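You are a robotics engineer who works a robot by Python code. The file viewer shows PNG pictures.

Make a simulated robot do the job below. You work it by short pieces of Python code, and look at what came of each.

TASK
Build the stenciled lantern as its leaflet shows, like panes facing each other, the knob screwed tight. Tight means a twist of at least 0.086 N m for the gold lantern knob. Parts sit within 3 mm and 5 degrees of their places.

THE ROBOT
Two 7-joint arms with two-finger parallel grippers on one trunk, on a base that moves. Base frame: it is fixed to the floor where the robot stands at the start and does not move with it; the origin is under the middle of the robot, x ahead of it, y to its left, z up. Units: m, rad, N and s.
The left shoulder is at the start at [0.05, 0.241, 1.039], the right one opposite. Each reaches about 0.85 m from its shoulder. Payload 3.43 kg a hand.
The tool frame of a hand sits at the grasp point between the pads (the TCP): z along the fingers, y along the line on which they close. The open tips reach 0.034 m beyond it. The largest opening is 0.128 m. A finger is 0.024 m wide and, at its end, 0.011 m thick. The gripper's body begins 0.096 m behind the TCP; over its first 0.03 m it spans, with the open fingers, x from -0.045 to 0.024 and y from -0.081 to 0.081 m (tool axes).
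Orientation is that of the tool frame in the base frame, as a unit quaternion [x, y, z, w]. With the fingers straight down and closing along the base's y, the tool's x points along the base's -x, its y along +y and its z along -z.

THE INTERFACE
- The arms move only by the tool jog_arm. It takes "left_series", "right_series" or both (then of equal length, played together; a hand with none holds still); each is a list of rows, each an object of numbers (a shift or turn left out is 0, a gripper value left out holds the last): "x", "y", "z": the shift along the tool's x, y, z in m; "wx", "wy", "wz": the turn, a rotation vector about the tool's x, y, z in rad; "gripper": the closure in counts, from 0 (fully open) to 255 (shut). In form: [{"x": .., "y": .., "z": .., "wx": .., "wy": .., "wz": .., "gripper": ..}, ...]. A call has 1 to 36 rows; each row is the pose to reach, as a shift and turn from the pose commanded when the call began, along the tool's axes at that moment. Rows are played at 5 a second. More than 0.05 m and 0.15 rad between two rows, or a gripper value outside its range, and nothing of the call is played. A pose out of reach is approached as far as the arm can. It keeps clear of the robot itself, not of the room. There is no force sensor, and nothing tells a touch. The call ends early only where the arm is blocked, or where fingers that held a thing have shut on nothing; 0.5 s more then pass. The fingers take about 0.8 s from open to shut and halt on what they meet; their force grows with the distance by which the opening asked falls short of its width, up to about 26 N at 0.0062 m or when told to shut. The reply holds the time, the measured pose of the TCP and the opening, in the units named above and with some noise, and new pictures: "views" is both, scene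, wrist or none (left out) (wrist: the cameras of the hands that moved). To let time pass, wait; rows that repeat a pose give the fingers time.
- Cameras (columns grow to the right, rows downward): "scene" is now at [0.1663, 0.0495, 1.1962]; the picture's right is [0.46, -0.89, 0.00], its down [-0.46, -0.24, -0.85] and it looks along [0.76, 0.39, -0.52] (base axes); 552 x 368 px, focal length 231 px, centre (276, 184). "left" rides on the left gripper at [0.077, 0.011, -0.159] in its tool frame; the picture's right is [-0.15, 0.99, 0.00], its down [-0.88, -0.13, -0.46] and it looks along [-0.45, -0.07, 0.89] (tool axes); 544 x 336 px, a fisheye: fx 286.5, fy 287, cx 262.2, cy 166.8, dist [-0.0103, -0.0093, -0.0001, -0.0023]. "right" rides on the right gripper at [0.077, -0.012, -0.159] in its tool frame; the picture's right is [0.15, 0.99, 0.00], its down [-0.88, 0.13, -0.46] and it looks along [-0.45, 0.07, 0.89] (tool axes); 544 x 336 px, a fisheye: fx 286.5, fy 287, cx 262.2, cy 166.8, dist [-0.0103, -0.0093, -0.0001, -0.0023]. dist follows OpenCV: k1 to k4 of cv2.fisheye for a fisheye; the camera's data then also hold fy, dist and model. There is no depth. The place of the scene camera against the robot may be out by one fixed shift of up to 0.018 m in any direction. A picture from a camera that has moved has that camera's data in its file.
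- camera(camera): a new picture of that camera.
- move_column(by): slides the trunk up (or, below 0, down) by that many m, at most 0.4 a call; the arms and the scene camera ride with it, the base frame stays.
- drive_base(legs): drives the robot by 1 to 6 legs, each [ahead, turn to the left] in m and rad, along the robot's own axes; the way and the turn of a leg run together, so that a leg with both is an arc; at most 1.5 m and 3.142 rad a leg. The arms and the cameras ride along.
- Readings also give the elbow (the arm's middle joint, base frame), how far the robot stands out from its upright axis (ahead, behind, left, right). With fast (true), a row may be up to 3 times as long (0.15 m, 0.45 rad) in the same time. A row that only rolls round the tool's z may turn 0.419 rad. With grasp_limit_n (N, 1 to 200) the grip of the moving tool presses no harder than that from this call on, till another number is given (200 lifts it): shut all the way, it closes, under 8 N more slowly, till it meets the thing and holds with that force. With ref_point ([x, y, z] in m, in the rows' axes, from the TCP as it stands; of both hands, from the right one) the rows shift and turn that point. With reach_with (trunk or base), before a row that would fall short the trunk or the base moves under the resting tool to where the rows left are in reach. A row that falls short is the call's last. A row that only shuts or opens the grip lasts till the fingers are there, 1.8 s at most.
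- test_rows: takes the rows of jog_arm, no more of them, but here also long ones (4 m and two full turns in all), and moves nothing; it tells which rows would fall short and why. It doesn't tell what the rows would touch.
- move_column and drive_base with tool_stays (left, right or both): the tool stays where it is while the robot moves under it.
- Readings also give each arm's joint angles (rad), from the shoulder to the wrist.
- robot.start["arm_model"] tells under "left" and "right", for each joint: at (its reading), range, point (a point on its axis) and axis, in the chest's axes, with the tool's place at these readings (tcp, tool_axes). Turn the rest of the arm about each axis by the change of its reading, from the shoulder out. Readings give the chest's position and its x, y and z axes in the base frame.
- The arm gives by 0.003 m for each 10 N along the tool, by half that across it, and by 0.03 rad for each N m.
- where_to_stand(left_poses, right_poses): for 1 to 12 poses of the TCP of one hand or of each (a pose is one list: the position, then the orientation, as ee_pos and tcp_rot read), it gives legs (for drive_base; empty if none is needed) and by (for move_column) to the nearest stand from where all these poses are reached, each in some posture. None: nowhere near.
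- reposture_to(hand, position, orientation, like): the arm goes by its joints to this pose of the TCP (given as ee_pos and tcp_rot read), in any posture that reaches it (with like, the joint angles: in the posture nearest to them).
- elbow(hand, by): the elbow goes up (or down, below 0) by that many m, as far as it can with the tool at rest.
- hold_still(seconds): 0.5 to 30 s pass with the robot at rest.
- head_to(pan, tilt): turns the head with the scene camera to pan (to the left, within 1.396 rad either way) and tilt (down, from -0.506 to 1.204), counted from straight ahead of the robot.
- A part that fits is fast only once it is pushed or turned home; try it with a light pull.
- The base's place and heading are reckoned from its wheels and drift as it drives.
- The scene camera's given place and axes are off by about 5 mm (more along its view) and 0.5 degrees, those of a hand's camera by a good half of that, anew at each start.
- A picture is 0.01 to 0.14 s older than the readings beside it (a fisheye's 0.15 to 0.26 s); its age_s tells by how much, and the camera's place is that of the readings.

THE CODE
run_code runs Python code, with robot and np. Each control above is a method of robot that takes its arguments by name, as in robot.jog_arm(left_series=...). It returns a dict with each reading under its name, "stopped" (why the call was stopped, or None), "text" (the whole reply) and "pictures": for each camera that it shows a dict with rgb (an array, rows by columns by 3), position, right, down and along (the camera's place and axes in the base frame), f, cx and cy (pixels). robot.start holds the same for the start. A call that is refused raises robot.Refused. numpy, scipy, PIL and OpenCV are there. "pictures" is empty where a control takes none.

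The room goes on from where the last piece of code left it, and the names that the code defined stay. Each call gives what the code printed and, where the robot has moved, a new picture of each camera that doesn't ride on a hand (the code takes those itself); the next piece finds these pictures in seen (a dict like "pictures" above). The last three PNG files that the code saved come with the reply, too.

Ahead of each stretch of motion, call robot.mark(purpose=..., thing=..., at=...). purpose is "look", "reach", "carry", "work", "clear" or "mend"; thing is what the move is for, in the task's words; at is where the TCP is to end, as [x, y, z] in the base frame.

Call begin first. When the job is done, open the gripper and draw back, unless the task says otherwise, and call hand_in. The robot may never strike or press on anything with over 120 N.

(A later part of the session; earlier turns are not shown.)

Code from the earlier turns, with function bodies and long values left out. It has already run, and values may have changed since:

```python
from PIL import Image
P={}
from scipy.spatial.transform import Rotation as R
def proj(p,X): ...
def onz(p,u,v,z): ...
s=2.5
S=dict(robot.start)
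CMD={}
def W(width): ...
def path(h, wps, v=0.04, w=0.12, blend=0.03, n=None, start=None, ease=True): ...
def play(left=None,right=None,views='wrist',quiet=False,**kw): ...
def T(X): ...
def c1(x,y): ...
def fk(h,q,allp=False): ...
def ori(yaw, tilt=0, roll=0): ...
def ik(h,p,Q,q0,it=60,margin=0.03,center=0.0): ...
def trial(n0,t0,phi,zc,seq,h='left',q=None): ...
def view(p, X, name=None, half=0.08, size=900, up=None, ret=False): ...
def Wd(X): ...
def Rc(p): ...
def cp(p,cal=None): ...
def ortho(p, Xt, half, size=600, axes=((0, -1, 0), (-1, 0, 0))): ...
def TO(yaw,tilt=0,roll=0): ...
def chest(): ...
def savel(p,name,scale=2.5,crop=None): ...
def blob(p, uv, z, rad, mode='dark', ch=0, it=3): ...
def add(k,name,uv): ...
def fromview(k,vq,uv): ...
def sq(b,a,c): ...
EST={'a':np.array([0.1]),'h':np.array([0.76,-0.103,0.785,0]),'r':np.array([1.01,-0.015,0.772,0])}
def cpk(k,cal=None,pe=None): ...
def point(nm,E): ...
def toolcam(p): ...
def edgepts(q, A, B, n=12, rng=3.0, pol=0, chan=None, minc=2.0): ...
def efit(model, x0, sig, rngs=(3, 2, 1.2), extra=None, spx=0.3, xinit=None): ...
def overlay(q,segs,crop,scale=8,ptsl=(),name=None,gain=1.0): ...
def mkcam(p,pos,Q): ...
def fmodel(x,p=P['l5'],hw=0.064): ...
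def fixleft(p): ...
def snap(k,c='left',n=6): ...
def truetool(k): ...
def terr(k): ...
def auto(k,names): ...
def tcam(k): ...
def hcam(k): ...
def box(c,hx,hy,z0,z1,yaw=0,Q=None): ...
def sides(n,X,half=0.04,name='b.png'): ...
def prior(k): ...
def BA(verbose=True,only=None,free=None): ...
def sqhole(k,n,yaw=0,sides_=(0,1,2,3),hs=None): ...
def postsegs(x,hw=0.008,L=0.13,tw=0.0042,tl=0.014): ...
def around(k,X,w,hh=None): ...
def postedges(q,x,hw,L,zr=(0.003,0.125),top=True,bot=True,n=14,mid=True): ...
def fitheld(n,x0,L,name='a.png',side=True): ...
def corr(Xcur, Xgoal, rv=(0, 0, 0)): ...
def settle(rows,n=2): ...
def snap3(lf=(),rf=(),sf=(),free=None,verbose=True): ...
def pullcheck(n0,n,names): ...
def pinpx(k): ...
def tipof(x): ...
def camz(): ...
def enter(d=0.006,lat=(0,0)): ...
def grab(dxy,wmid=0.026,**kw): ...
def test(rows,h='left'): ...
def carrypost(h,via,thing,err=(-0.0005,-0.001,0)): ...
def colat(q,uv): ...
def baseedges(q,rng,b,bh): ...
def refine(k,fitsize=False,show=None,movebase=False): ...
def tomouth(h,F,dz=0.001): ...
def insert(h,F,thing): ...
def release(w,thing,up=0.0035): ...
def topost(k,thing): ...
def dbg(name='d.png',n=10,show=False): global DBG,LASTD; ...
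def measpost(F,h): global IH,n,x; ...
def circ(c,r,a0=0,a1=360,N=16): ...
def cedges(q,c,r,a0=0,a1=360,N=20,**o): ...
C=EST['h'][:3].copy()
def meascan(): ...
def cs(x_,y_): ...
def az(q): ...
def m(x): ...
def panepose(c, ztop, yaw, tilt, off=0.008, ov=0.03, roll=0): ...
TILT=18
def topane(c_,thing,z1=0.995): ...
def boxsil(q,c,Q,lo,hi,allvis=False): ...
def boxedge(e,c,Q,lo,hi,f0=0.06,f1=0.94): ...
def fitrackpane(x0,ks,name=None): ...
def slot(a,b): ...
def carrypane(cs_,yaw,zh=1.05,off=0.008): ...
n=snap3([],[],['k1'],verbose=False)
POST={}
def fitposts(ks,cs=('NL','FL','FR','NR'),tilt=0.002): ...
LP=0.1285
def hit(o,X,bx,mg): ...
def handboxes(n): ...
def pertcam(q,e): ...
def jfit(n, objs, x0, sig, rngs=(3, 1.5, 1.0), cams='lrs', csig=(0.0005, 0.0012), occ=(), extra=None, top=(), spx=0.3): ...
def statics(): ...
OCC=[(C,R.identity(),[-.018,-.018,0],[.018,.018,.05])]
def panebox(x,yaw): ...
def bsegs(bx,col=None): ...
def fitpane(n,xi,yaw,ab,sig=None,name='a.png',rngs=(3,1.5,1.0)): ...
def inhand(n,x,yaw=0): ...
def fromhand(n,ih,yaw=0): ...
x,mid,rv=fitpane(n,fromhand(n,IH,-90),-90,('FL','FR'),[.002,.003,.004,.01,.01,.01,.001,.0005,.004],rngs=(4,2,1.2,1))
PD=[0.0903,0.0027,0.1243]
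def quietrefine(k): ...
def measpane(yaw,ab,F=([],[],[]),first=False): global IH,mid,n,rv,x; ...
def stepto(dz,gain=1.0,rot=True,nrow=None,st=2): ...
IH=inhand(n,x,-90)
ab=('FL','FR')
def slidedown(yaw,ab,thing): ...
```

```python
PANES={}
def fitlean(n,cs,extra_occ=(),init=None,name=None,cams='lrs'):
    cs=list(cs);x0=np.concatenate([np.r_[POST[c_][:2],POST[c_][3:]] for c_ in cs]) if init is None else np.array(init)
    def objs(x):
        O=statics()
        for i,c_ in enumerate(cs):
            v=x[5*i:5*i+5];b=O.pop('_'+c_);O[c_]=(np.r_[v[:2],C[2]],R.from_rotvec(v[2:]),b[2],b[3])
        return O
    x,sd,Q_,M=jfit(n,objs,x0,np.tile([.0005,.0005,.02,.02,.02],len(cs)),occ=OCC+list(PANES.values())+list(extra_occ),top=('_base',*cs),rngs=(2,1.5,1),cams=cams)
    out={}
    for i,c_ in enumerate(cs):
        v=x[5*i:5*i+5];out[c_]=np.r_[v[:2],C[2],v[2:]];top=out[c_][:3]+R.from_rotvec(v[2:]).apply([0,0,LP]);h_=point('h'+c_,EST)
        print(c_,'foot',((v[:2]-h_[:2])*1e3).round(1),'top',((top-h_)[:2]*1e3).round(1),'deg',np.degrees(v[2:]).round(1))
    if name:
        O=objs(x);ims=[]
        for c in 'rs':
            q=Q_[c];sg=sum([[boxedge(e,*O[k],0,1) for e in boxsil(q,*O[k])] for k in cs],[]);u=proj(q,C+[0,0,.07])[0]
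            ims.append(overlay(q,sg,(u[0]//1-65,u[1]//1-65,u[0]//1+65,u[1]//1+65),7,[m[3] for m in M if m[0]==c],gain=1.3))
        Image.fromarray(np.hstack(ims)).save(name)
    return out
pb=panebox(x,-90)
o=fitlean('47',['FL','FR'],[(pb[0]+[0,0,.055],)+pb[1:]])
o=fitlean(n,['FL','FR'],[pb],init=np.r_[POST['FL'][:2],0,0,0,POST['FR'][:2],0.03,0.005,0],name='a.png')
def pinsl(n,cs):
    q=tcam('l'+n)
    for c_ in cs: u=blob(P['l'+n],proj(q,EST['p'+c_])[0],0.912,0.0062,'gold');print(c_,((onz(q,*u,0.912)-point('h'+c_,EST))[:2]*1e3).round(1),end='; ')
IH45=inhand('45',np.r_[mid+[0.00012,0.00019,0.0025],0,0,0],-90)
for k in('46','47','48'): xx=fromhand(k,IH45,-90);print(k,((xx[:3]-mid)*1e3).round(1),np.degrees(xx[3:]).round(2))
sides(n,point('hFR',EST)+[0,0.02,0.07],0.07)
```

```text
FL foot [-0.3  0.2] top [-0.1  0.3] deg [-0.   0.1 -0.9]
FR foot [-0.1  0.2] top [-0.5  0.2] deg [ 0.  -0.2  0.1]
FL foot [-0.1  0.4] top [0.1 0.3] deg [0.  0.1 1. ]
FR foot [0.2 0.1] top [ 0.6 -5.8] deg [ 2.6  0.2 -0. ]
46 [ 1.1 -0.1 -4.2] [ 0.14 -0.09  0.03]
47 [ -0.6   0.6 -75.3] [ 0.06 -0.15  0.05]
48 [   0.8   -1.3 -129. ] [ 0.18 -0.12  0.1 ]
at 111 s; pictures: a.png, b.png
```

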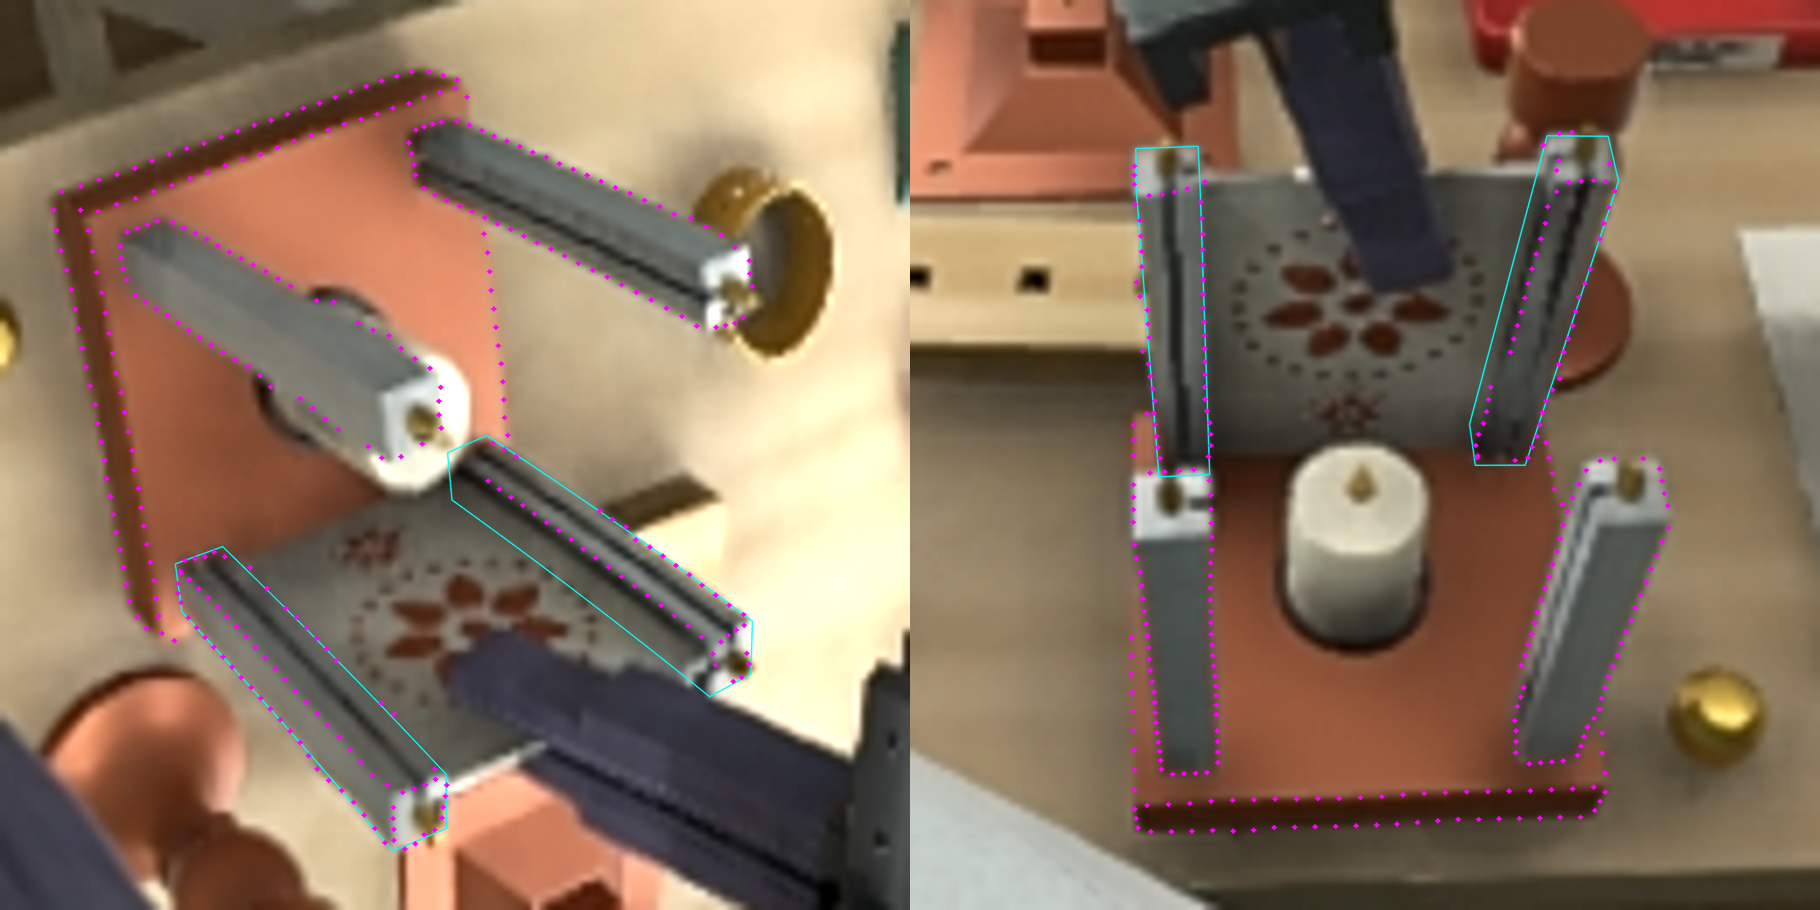

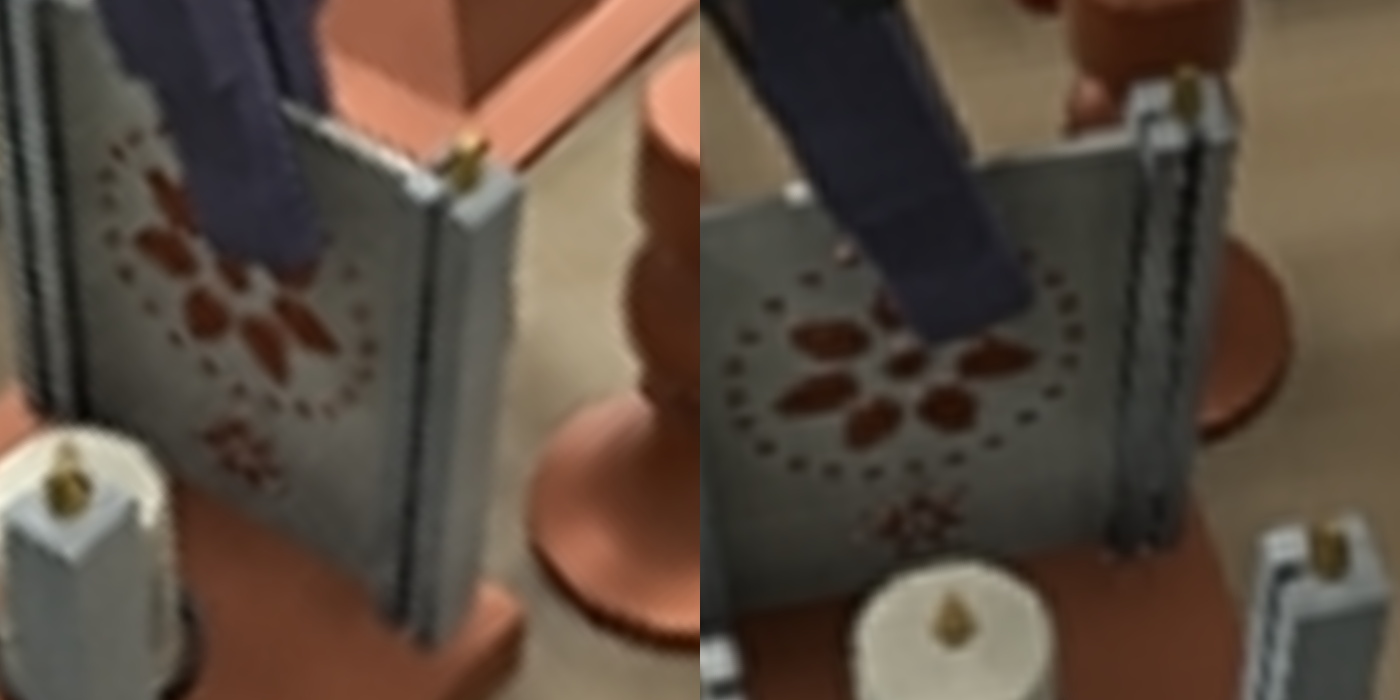

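```python
pc,Q=CMD['left'];play(left=settle(path('left',[(pc+Wd([-0.0006,0.0018,0.004]),)],n=2),2))
def snapall():
    global n
    n=snap3([],[],[],verbose=False)
    for c in 'lrs': quietrefine(c+n)
snapall();xx=fromhand(n,IH45,-90);print(((xx[:3]-mid)*1e3).round(1));pb=panebox(np.r_[xx,PD],-90)
o=fitlean(n,['FL','FR'],[pb],init=np.r_[POST['FL'][:2],0,0,0,POST['FR'][:2],0.02,0.0,0],name='a.png')
```

```text
left t 111.6 pos [0.7559, 0.313, 0.9102] err mm [ 0.9 -0.7  1.1] rot err deg [-0.08  0.14 -0.16] w 0.0016 q [1.92, 0.976, -1.845, 2.161, 1.705, -1.168, 0.129] chest [0.3465, 0.1581, 1.0979]
l49 true TCP [ 0.8091 -0.1071  0.9094] true-cmd mm [-1.5 -0.9  0.3] deg [ 0.05  0.1  -0.25] | ee-cmd [ 0.5 -1.   1.1] camtool-cmd [-1.5 -0.9  0.3] [ 0.05  0.1  -0.25]
[  -0.2    0.6 -127. ]
FL foot [-0.1  0.4] top [0.  0.3] deg [ 0.1  0.  -0.6]
FR foot [0.3 0.5] top [-0.2  0. ] deg [ 0.2 -0.2 -0.2]
at 112 s; pictures: scene, a.png
```

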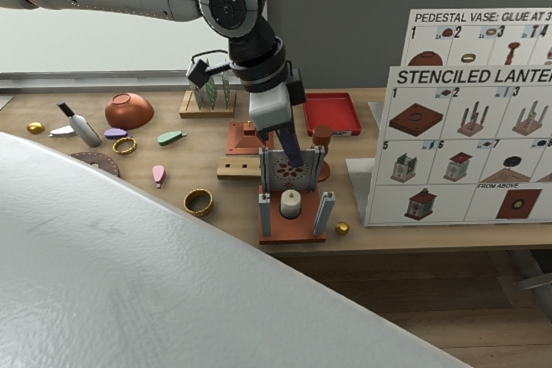

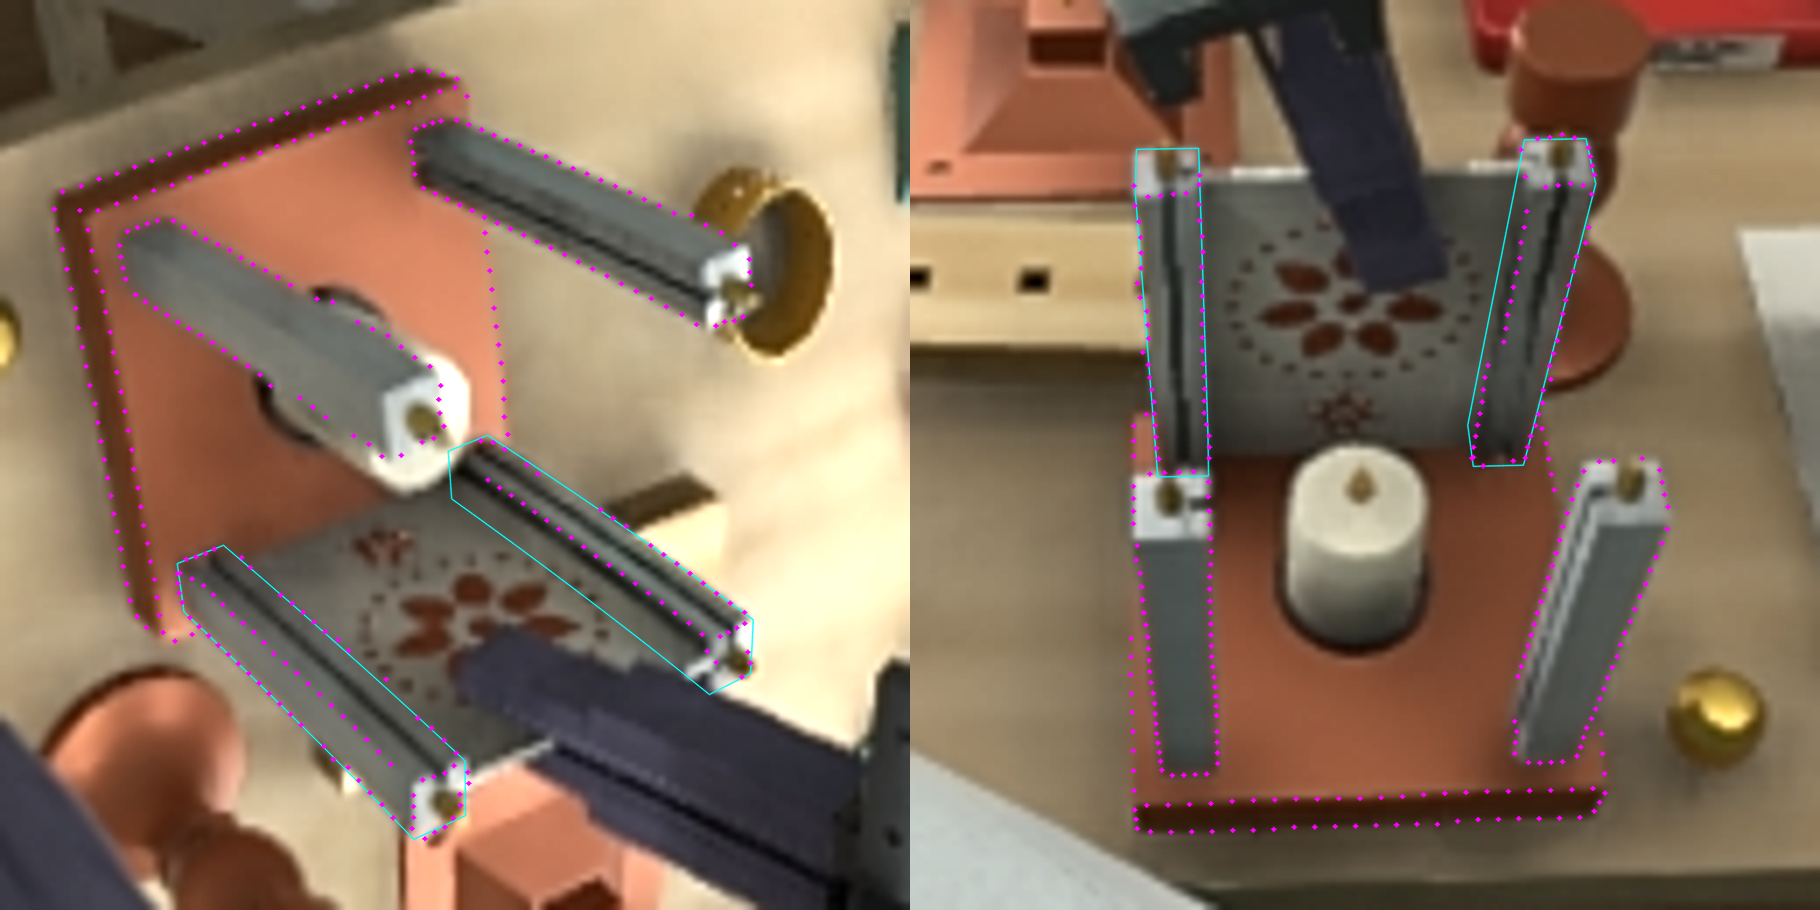

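```python
def letgo(w,thing):
    pc,Q=CMD['left'];robot.mark(purpose='clear',thing=thing,at=pc.tolist());play(left=[(pc,Q,W(w))],quiet=True)
PANES['far']=panebox(np.r_[mid[:2],C[2],0,0,0,PD],-90)
letgo(0.022,'first white pane')
topane((1.156,0.139),'second white pane',z1=0.99)
n=snap3(['cap','rFL','rFR'],[],['k1'],verbose=True);quietrefine('r'+n);quietrefine('s'+n)
savel(P['l'+n],'a.png')
o=fitlean(n,['FL','FR','NL','NR'],name='b.png',cams='rs')
```

```text
TEST every row is in reach
left t 117.1 pos [0.9334, 0.6994, 0.8886] err mm [ 0.2 -0.4 -1.5] rot err deg [ 0.   -0.11 -0.21] w 0.022 q [1.812, 1.047, -1.934, 1.108, 1.569, -1.223, 0.602] chest [0.3462, 0.1578, 1.0997]
cost 8.7 19
l50 2 rms px 0.07 [-0.2 -1.8  0.6 -3.3  0.  -1.4]
s50 1 rms px 0.05 [ 0.2 -0.1  0.  -0.3 -0.5 -0.5]
l50 true TCP [1.1563 0.1361 0.8888] true-cmd mm [-1.8 -2.9 -1.3] deg [-0.12  0.04 -0.3 ] | ee-cmd [-0.  -0.5 -1.5] camtool-cmd [-0.5 -0.9 -1.7] [ 0.04 -0.05 -0.22]
FL foot [0.5 0.4] top [-0.3  0.5] deg [-0.  -0.4  0. ]
FR foot [0.3 0.2] top [-0.   0.1] deg [ 0.  -0.1  0.4]
NL foot [0.2 0.3] top [-0.   0.5] deg [-0.1 -0.1  0.5]
NR foot [ 0.1 -0.1] top [-0.6  0.4] deg [-0.2 -0.3  1.7]
at 117 s; pictures: scene, a.png, b.png
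```

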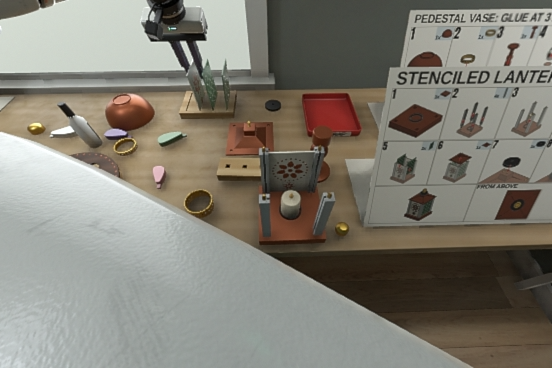

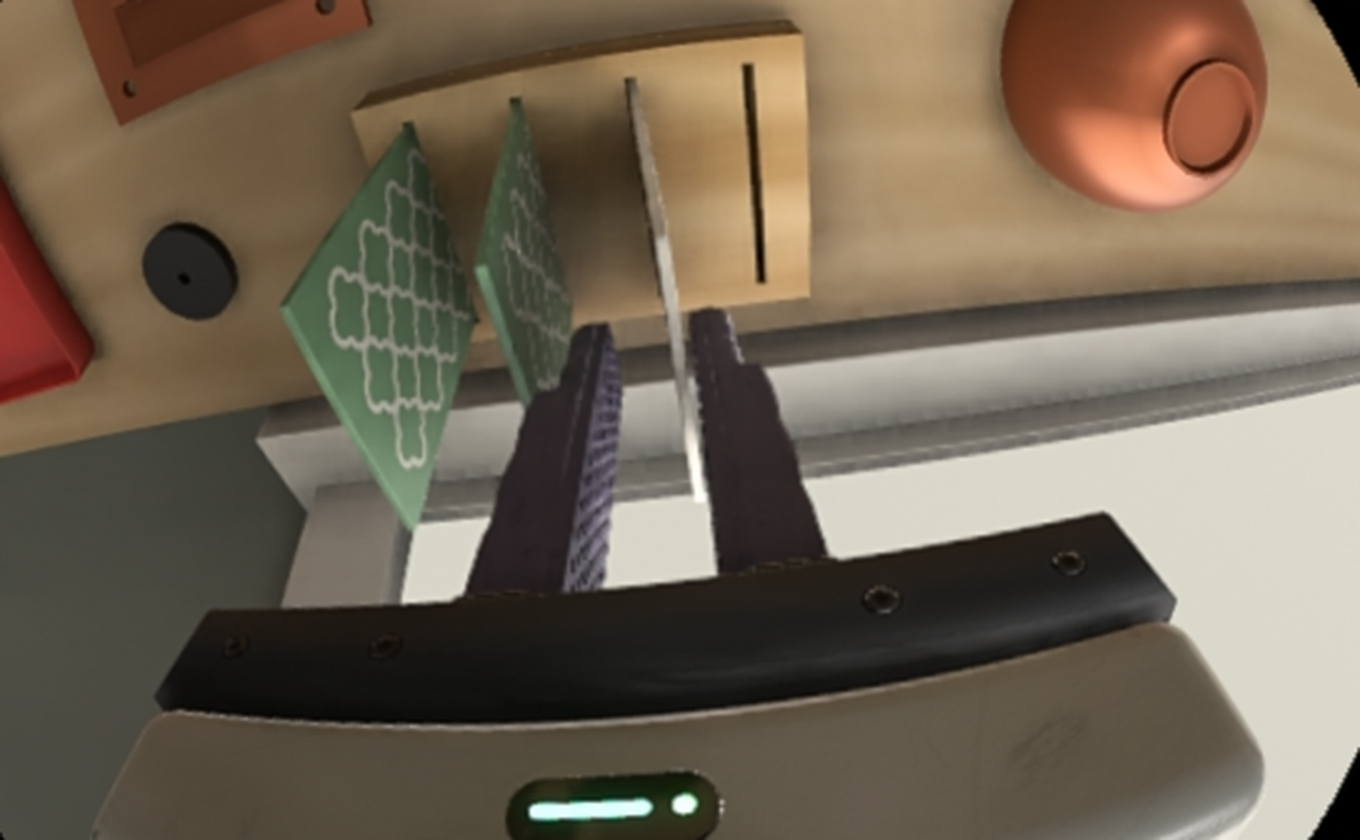

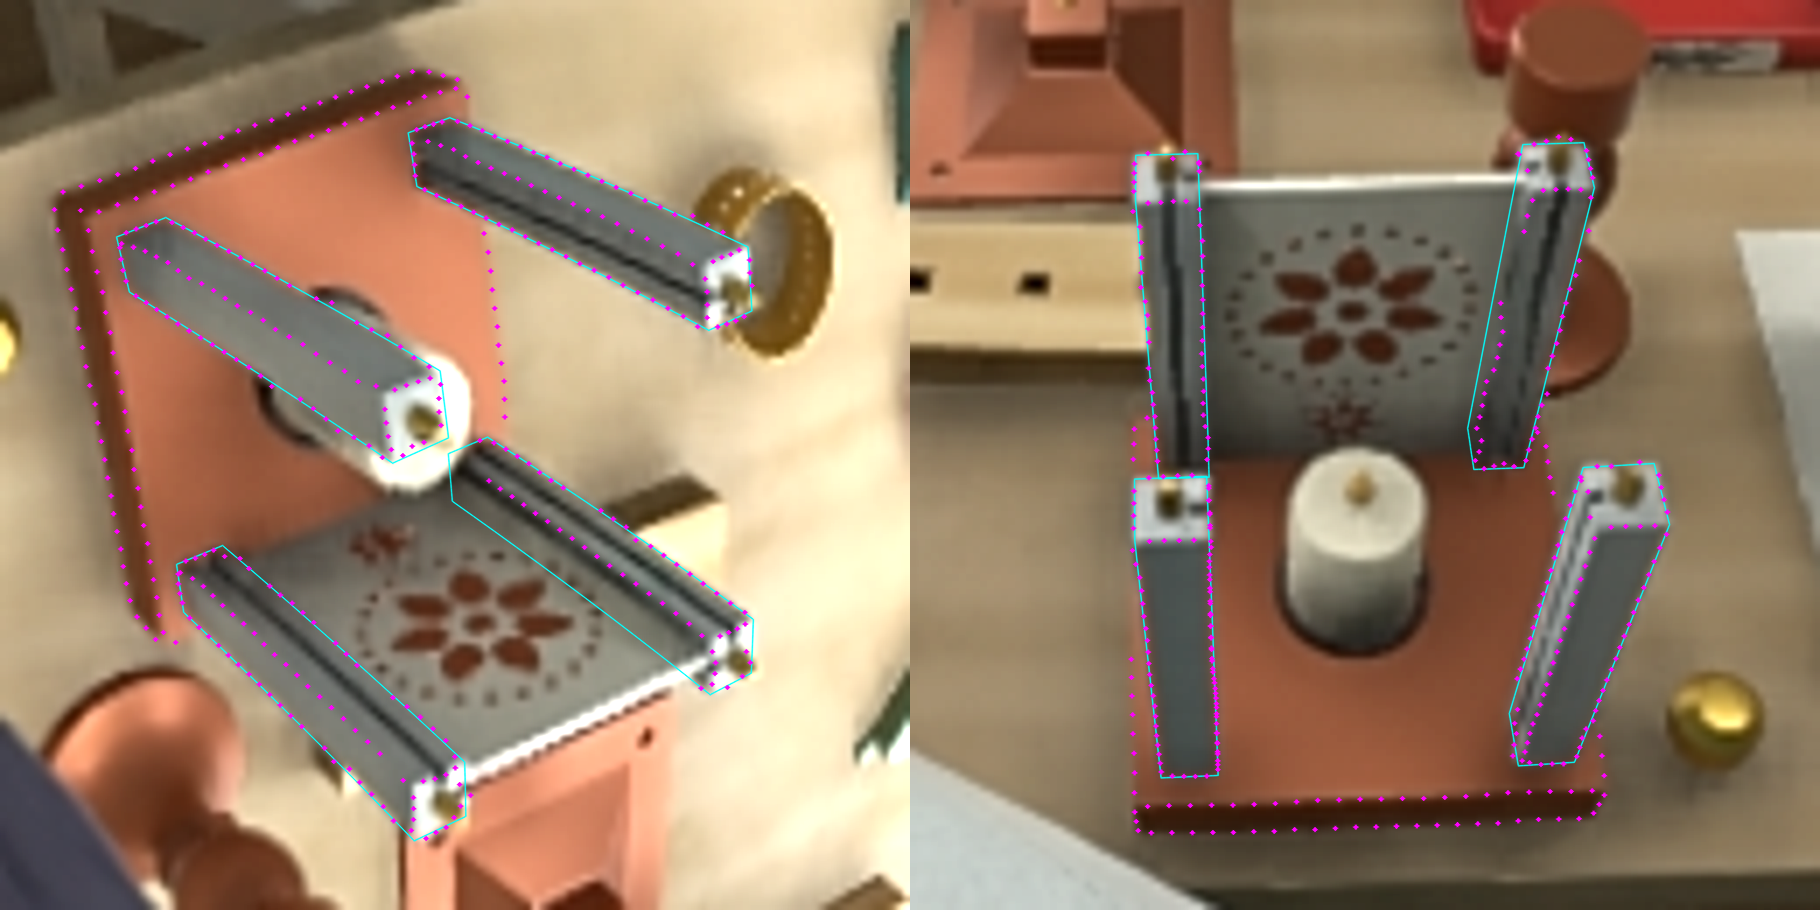

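```python
def takepane(uv,thing,ab_,yaw):
    global IH,ab
    q=tcam('l'+n);sl_=onz(q,uv[0]/s,uv[1]/s,0.777);tt=T(truetool('l'+n)[0]);print('slot',sl_,'tcp',tt)
    IH=inhand(n,np.array([sl_[0]+0.0462,tt[1],0.7625,0,0,0]));IH[0][1]=-0.0002
    grab([0,sl_[1]-0.0004-tt[1]]);assert S['left_grip_width']>0.001
    ab=ab_;cs_=slot(*ab);robot.mark(purpose='carry',thing=thing,at=panepose(cs_,0.905,yaw,TILT)[0].tolist())
    carrypane(cs_+[0.001,0.0012,0],yaw,1.049)
    measpane(yaw,ab,first=True)
OCC0=OCC[:1];OCC=OCC0+list(PANES.values())
takepane((630,79),'second white pane',('NL','NR'),-90)
```

```text
slot [1.1098 0.1389 0.777 ] tcp [1.1563 0.1361 0.8888]
left t 118.0 pos [0.9336, 0.7014, 0.8887] err mm [ 1.6 -0.4 -1.4] rot err deg [ 0.   -0.11 -0.21] w 0.0017 q [1.813, 1.052, -1.932, 1.108, 1.571, -1.225, 0.597] chest [0.3461, 0.1578, 1.0997]
29
TEST every row is in reach
left t 123.9 pos [0.6684, 0.2617, 1.0525] err mm [-0.7 -0.3  0.4] rot err deg [ 0.08 -0.1   0.12] w 0.0017 q [2.229, 0.85, -1.58, 2.243, 2.093, -1.384, 0.396] chest [0.3461, 0.1577, 1.0992]
l51 true TCP [ 0.7087 -0.1078  1.0513] true-cmd mm [-1.8  0.1 -0.8] deg [ 0.02 -0.17 -0.04] | ee-cmd [-0.8  0.1  0.4] camtool-cmd [-1.8  0.1 -0.8] [ 0.02 -0.17 -0.04]
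pane-slot mm [-0.53  0.31 14.21] deg [ 0.12 -0.45 -0.23] dims [ 90.3   2.7 124.3] sd [0.1  0.16 0.26 1.91 1.15 1.48 0.01 0.01 0.01]
at 124 s; pictures: scene, a.png
```

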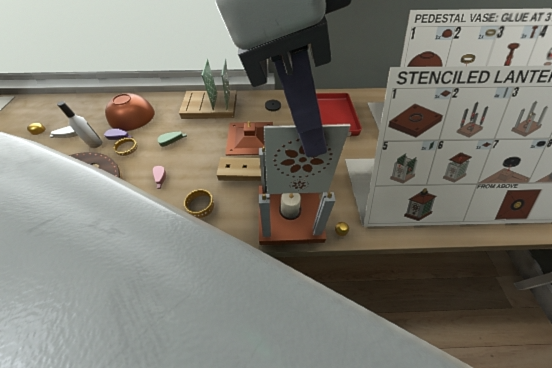

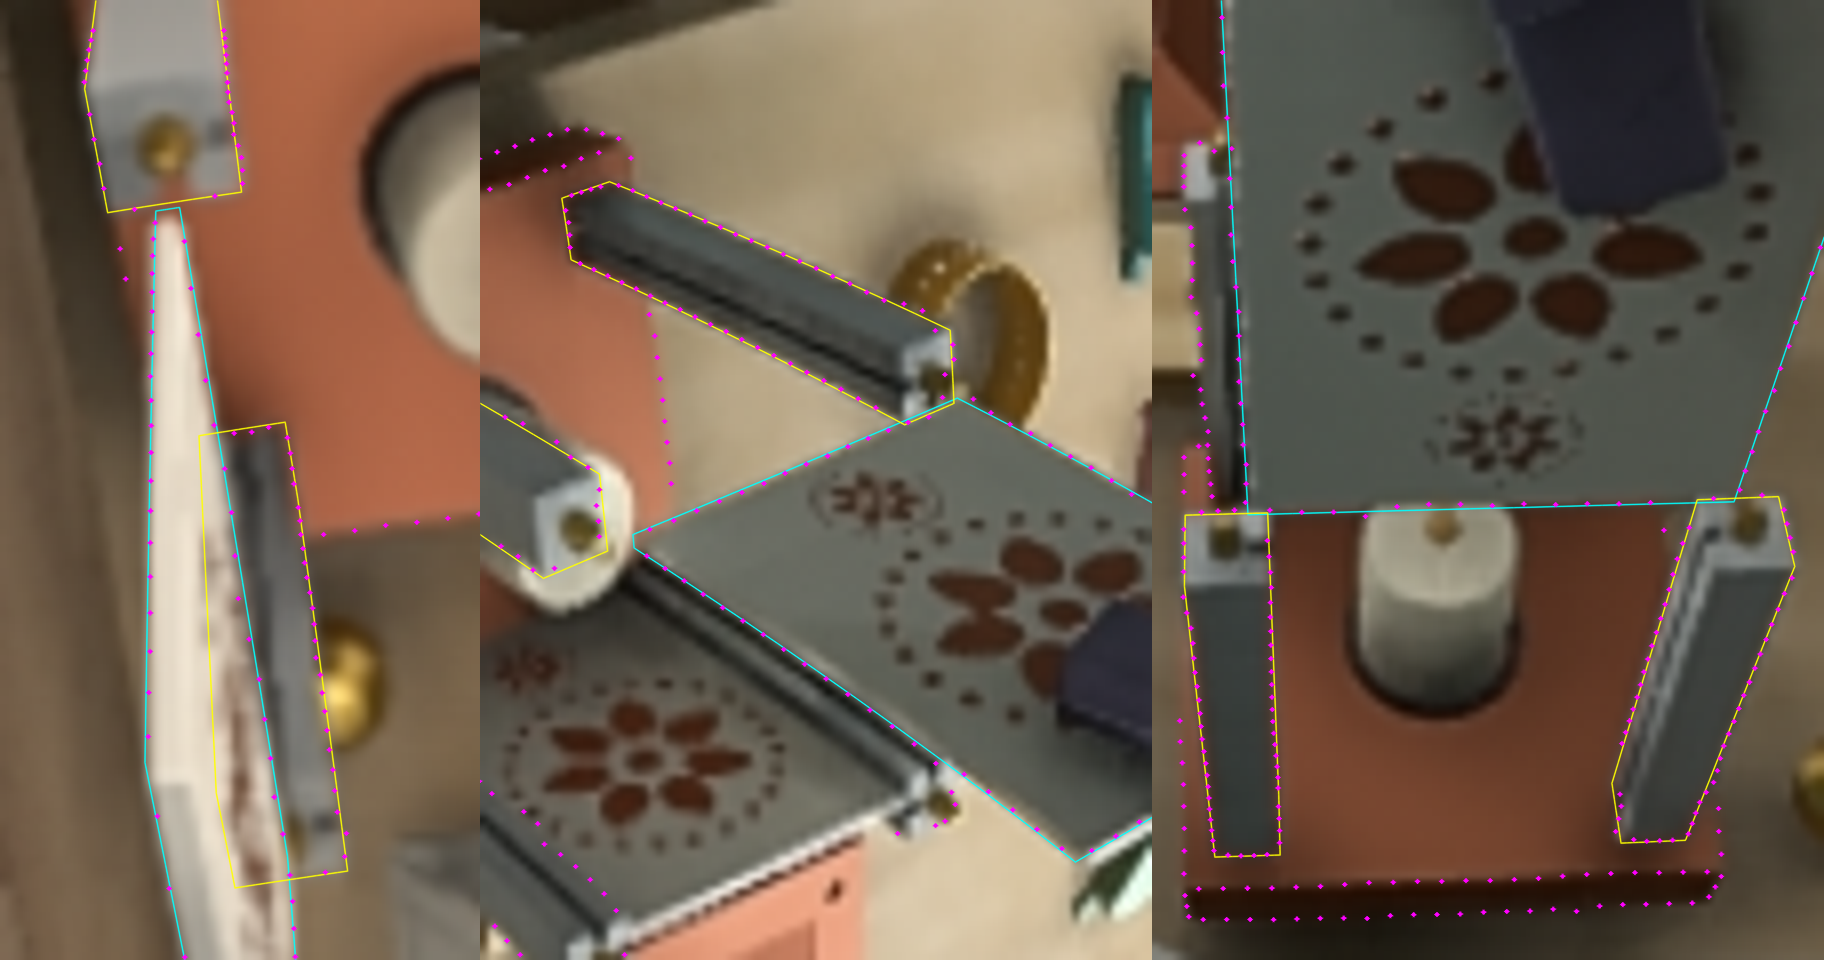

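```python
def fitpane(n,xi,yaw,ab,sig=None,name='a.png',rngs=(3,1.5,1.0),corners=True):
    ql=tcam('l'+n);bx=panebox(np.r_[xi[:6],PD],yaw);E=[]
    if corners:
        for sb in((0,1) if xi[2]>C[2]+LP-0.002 else (1,)):
            e=(1,0,0,2,sb);A,B=boxedge(e,*bx,0.5,0.501);fr,uv,nr=edgepts(ql,A,B,n=1,rng=3.5,pol=0,chan=[0,0,1.])
            if len(fr): E.append((e,uv[0],nr[0]))
    def extra(x,Q_): return np.array([(proj(Q_['l'],boxedge(e,*panebox(x,yaw),0.5,0.5)[0])[0]-uv)@nr/0.3 for e,uv,nr in E]*8)
    x,sd,Q_,M=jfit(n,lambda x:dict(statics(),pane=panebox(x,yaw)),np.r_[xi[:6],PD],sig,occ=OCC,top=('_base',),rngs=rngs,csig=(0.0015,0.003),extra=extra)
    bx=panebox(x,yaw);A,B=[POST[c_][:3]+R.from_rotvec(POST[c_][3:]).apply([0,0,LP]) for c_ in ab];mid=(A+B)/2;d=(B-A)/np.linalg.norm(B-A);syaw=np.arctan2(d[1],d[0])
    rv=x[3:6]-[0,0,syaw-np.radians(yaw)]
    print('pane-slot mm',((x[:3]-mid)*1e3).round(2),'deg',np.degrees(rv).round(2),'dims',(x[6:]*1e3).round(2),'sd',(sd[:6]*1e3).round(2),'corner px',(extra(x,Q_)[:len(E)]*.3).round(2))
    ims=[]
    for c in 'lrs':
        q=Q_[c];sg=[boxedge(e,*bx,0,1) for e in boxsil(q,*bx)]+sum([[boxedge(e,*statics()['_'+k],0,1)+((255,255,0),) for e in boxsil(q,*statics()['_'+k])] for k in ab],[])
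        u=proj(q,mid+[0,0,0.02])[0];cr=(228,0,288,120) if c=='l' else (int(u[0])-42,int(u[1])-60,int(u[0])+42,int(u[1])+60)
        ims.append(overlay(q,sg,cr,8,[m[3] for m in M if m[0]==c]+([e[1] for e in E] if c=='l' else [])))
    Image.fromarray(np.hstack(ims)).save(name);return x,mid,rv
SG=[.003,.003,.003,.01,.01,.01,.0005,.0003,.001]
_=fitpane('43',fromhand('43',IH45,-90),-90,('FL','FR'),SG)
x,mid,rv=fitpane(n,x+np.r_[0,-0.0005,0.0015,np.zeros(6)],-90,ab,SG)
```

```text
pane-slot mm [-1.7  -2.55 18.51] deg [ 0.19  0.11 -0.46] dims [ 90.1    2.77 124.33] sd [0.11 0.13 0.28 1.42 1.23 2.06] corner px [ 0.03 -0.02]
pane-slot mm [-0.67 -0.04 16.51] deg [ 0.23 -0.27 -0.12] dims [ 90.14   2.77 122.6 ] sd [0.1  0.13 0.35 1.48 1.32 1.73] corner px [-0.06 -0.04]
at 124 s; pictures: a.png
```

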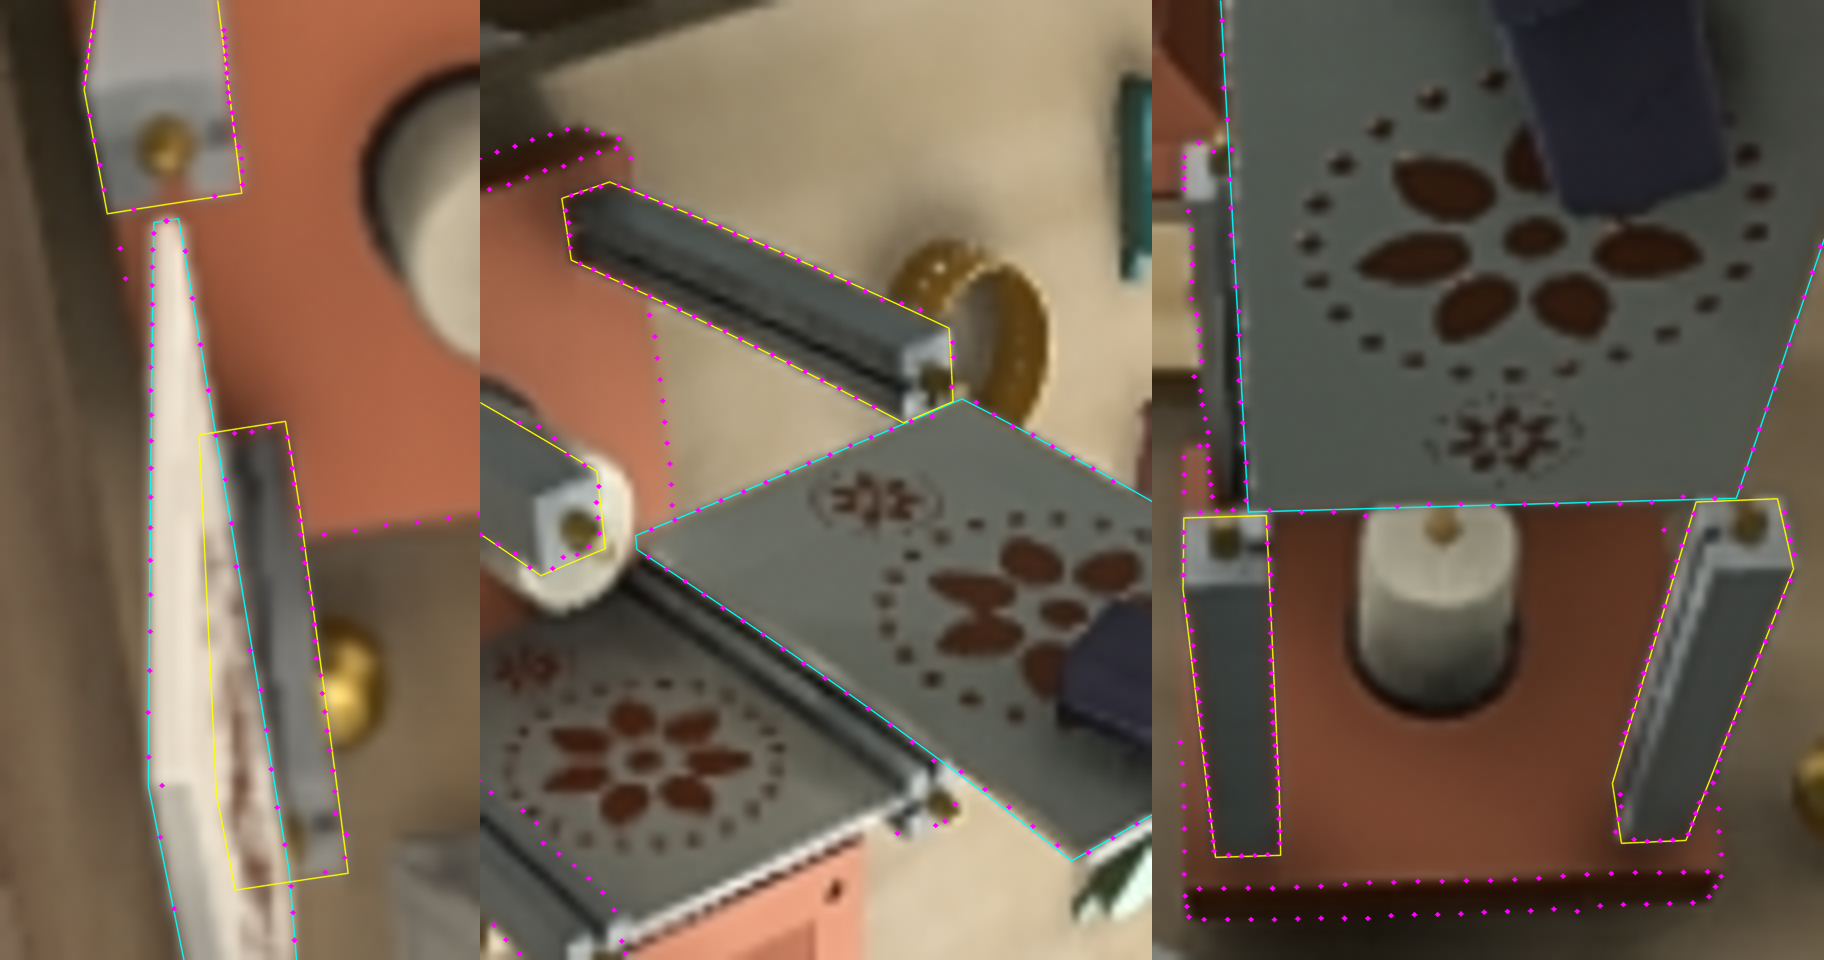

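```python
PD=[0.0902,0.0027,0.124]
def measpane(yaw,ab,F=([],[],[]),first=False):
    global n,x,mid,rv,IH
    snapall()
    if first:
        x,mid,rv=fitpane(n,fromhand(n,IH,yaw),yaw,ab,[.003,.003,.003,.01,.01,.01,1e-4,1e-4,.001],rngs=(4,2))
        x,mid,rv=fitpane(n,x,yaw,ab,[.003,.003,.003,.01,.01,.01,1e-4,1e-4,.001],rngs=(1.5,1))
    else: x,mid,rv=fitpane(n,fromhand(n,IH,yaw),yaw,ab,[.001,.001,.001,.003,.003,.003,1e-4,1e-4,.001],rngs=(2,1.2,1))
    IH=inhand(n,x,yaw)
def enterpane(yaw):
    ia=0 if abs(yaw)==90 else 1
    for i in range(5):
        e=x[:3]-mid
        if e[2]<0.0036 and abs(e[ia])+abs(rv[2])*0.045<0.00055 and abs(e[1-ia])<0.0007:
            stepto(-0.004,gain=0,rot=False,nrow=3,st=1);measpane(yaw,ab);return x[2]-mid[2]<-0.0022
        if e[2]<0.0003: return False
        if e[2]>0.007: stepto(0.0035)
        else: stepto(max(0.0016,e[2]-0.002),gain=0.7,nrow=2,st=1)
        measpane(yaw,ab)
    return False
IH=inhand(n,x,-90);print(enterpane(-90))
```

```text
l52 true TCP [ 0.7105 -0.1085  1.0386] true-cmd mm [-0.6 -0.6 -0.5] deg [ 0.04 -0.21  0.06] | ee-cmd [0.6 0.7 0.6] camtool-cmd [-0.6 -0.6 -0.5] [ 0.04 -0.21  0.06]
pane-slot mm [1.71 0.42 3.13] deg [ 0.39 -0.37 -0.12] dims [ 90.16   2.65 122.8 ] sd [0.09 0.13 0.3  1.3  1.14 1.49] corner px [ 0.06 -0.07]
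l53 true TCP [ 0.7098 -0.1091  1.0373] true-cmd mm [-0.1 -0.9 -0.2] deg [ 0.01 -0.23 -0.01] | ee-cmd [ 0.3  0.3 -0.7] camtool-cmd [-0.1 -0.9 -0.2] [ 0.01 -0.23 -0.01]
pane-slot mm [0.97 0.14 2.18] deg [ 0.29 -0.4  -0.13] dims [ 90.1    2.73 122.65] sd [0.09 0.13 0.31 1.33 1.13 1.45] corner px [-0.06 -0.05]
l54 true TCP [ 0.7097 -0.1079  1.0359] true-cmd mm [ 0.4  0.4 -1. ] deg [ 0.05 -0.17  0.02] | ee-cmd [ 0.9  0.2 -0.4] camtool-cmd [ 0.4  0.4 -1. ] [ 0.05 -0.17  0.02]
pane-slot mm [-0.14  0.12  0.75] deg [ 0.2  -0.21 -0.1 ] dims [ 90.23   2.82 123.7 ] sd [0.09 0.13 0.33 1.36 1.19 1.57] corner px [-0.07 -0.01]
l55 true TCP [ 0.7088 -0.1075  1.031 ] true-cmd mm [-0.4  0.8 -1.2] deg [ 0.06 -0.26 -0.02] | ee-cmd [0.8 0.5 0.5] camtool-cmd [-0.4  0.8 -1.2] [ 0.06 -0.26 -0.02]
pane-slot mm [-0.19  0.06 -3.07] deg [ 0.33 -0.34 -0.09] dims [ 90.18   2.7  122.56] sd [0.1  0.19 0.34 1.86 1.15 1.48] corner px [-0.08]
True
at 128 s; pictures: scene, a.png
```

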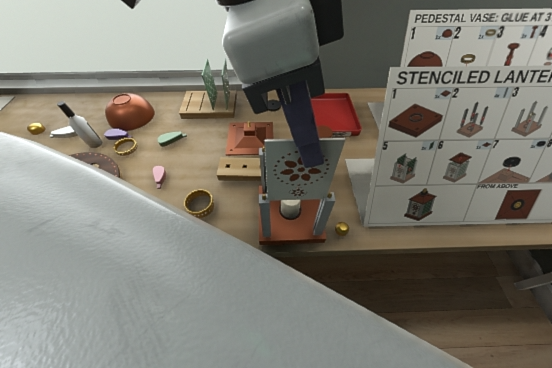

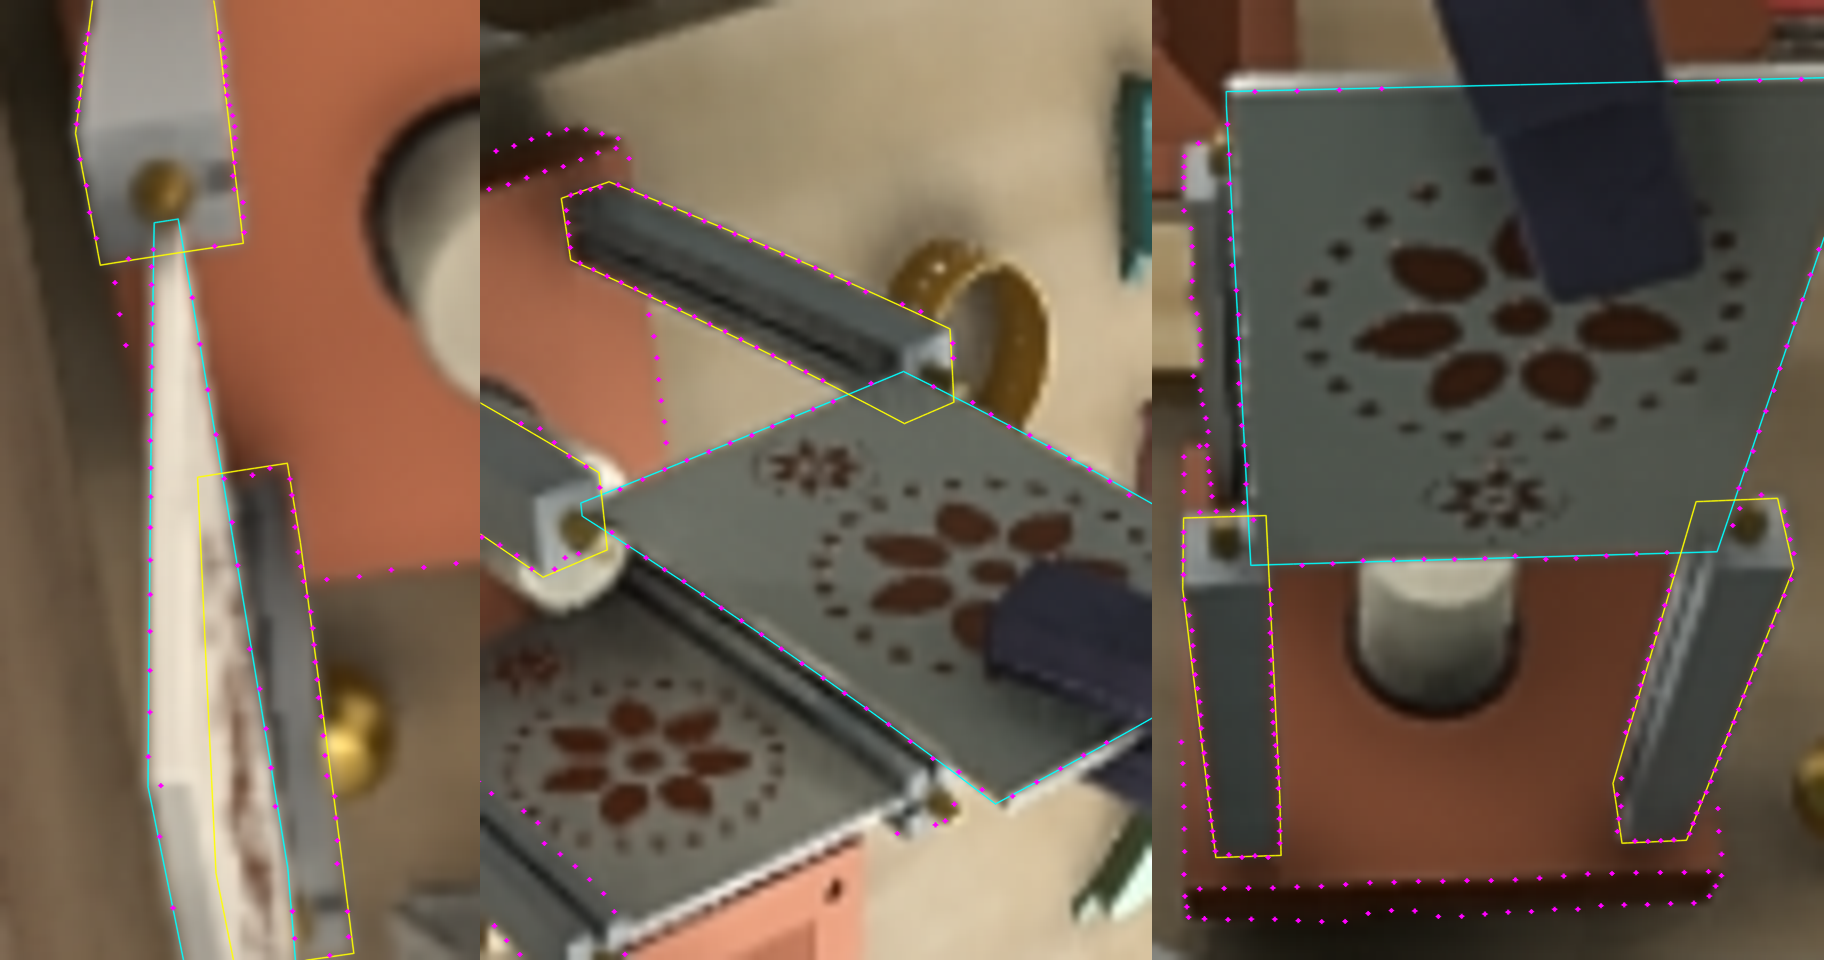

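```python
def slidedown(yaw,thing):
    global x,IH
    IH0=IH;robot.mark(purpose='work',thing=thing,at=corr(x[:3],np.r_[mid[:2],C[2]])[0].tolist())
    lat=lambda g:x[:2]+g*(mid[:2]-x[:2])
    g1=corr(x[:3],np.r_[lat(.7),mid[2]-0.015]);g2=corr(x[:3],np.r_[lat(.7),mid[2]-0.075])
    rows=settle(path('left',[g1,g2],v=0.014,blend=0.005),2);play(left=rows,quiet=True);measpane(yaw,ab)
    if x[2]-mid[2]>-0.069: print('BLOCKED');return False
    g1=corr(x[:3],np.r_[lat(.5),mid[2]-0.09]);g2=corr(x[:3],np.r_[lat(.5),C[2]-0.0003])
    play(left=settle(path('left',[g1,g2],v=0.011,blend=0.005),2));snapall()
    xx=fromhand(n,IH0,yaw);print('pane bottom off',((xx[:3]-np.r_[mid[:2],C[2]])*1e3).round(1));x=np.r_[xx,PD]
    return fitlean(n,ab,[panebox(x,yaw)],name='a.png')
o=slidedown(-90,'second white pane');savel(P['l'+n],'b.png')
```

```text
l56 true TCP [ 0.7075 -0.1097  0.9597] true-cmd mm [-1.8 -1.4 -0.6] deg [ 0.08 -0.24  0.07] | ee-cmd [ 0.  -0.4 -0.1] camtool-cmd [-1.8 -1.4 -0.6] [ 0.08 -0.24  0.07]
pane-slot mm [ -0.53  -0.23 -76.9 ] deg [ 0.42  0.4  -0.1 ] dims [ 90.18   2.68 125.58] sd [0.16 0.4  0.49 2.79 1.85 2.26] corner px [-0.01]
left t 131.7 pos [0.668, 0.261, 0.9083] err mm [-0.6 -0.4 -0.1] rot err deg [ 0.01 -0.45  0.16] w 0.0017 q [1.96, 0.864, -1.822, 2.447, 1.599, -1.141, 0.552] chest [0.3454, 0.1584, 1.0987]
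l57 true TCP [ 0.7076 -0.1093  0.9064] true-cmd mm [-2.1 -1.1 -2. ] deg [-0.09 -0.41  0.02] | ee-cmd [-0.7 -0.  -0.1] camtool-cmd [-2.1 -1.1 -2. ] [-0.09 -0.41  0.02]
pane bottom off [-0.6 -0.1  1.5]
NL foot [-0.1  0.3] top [-0.8  0.5] deg [-0.1 -0.3 -1.1]
NR foot [-0.3  0.1] top [-2.5  0.3] deg [-0.1 -0.9  0.6]
at 132 s; pictures: scene, a.png, b.png
```

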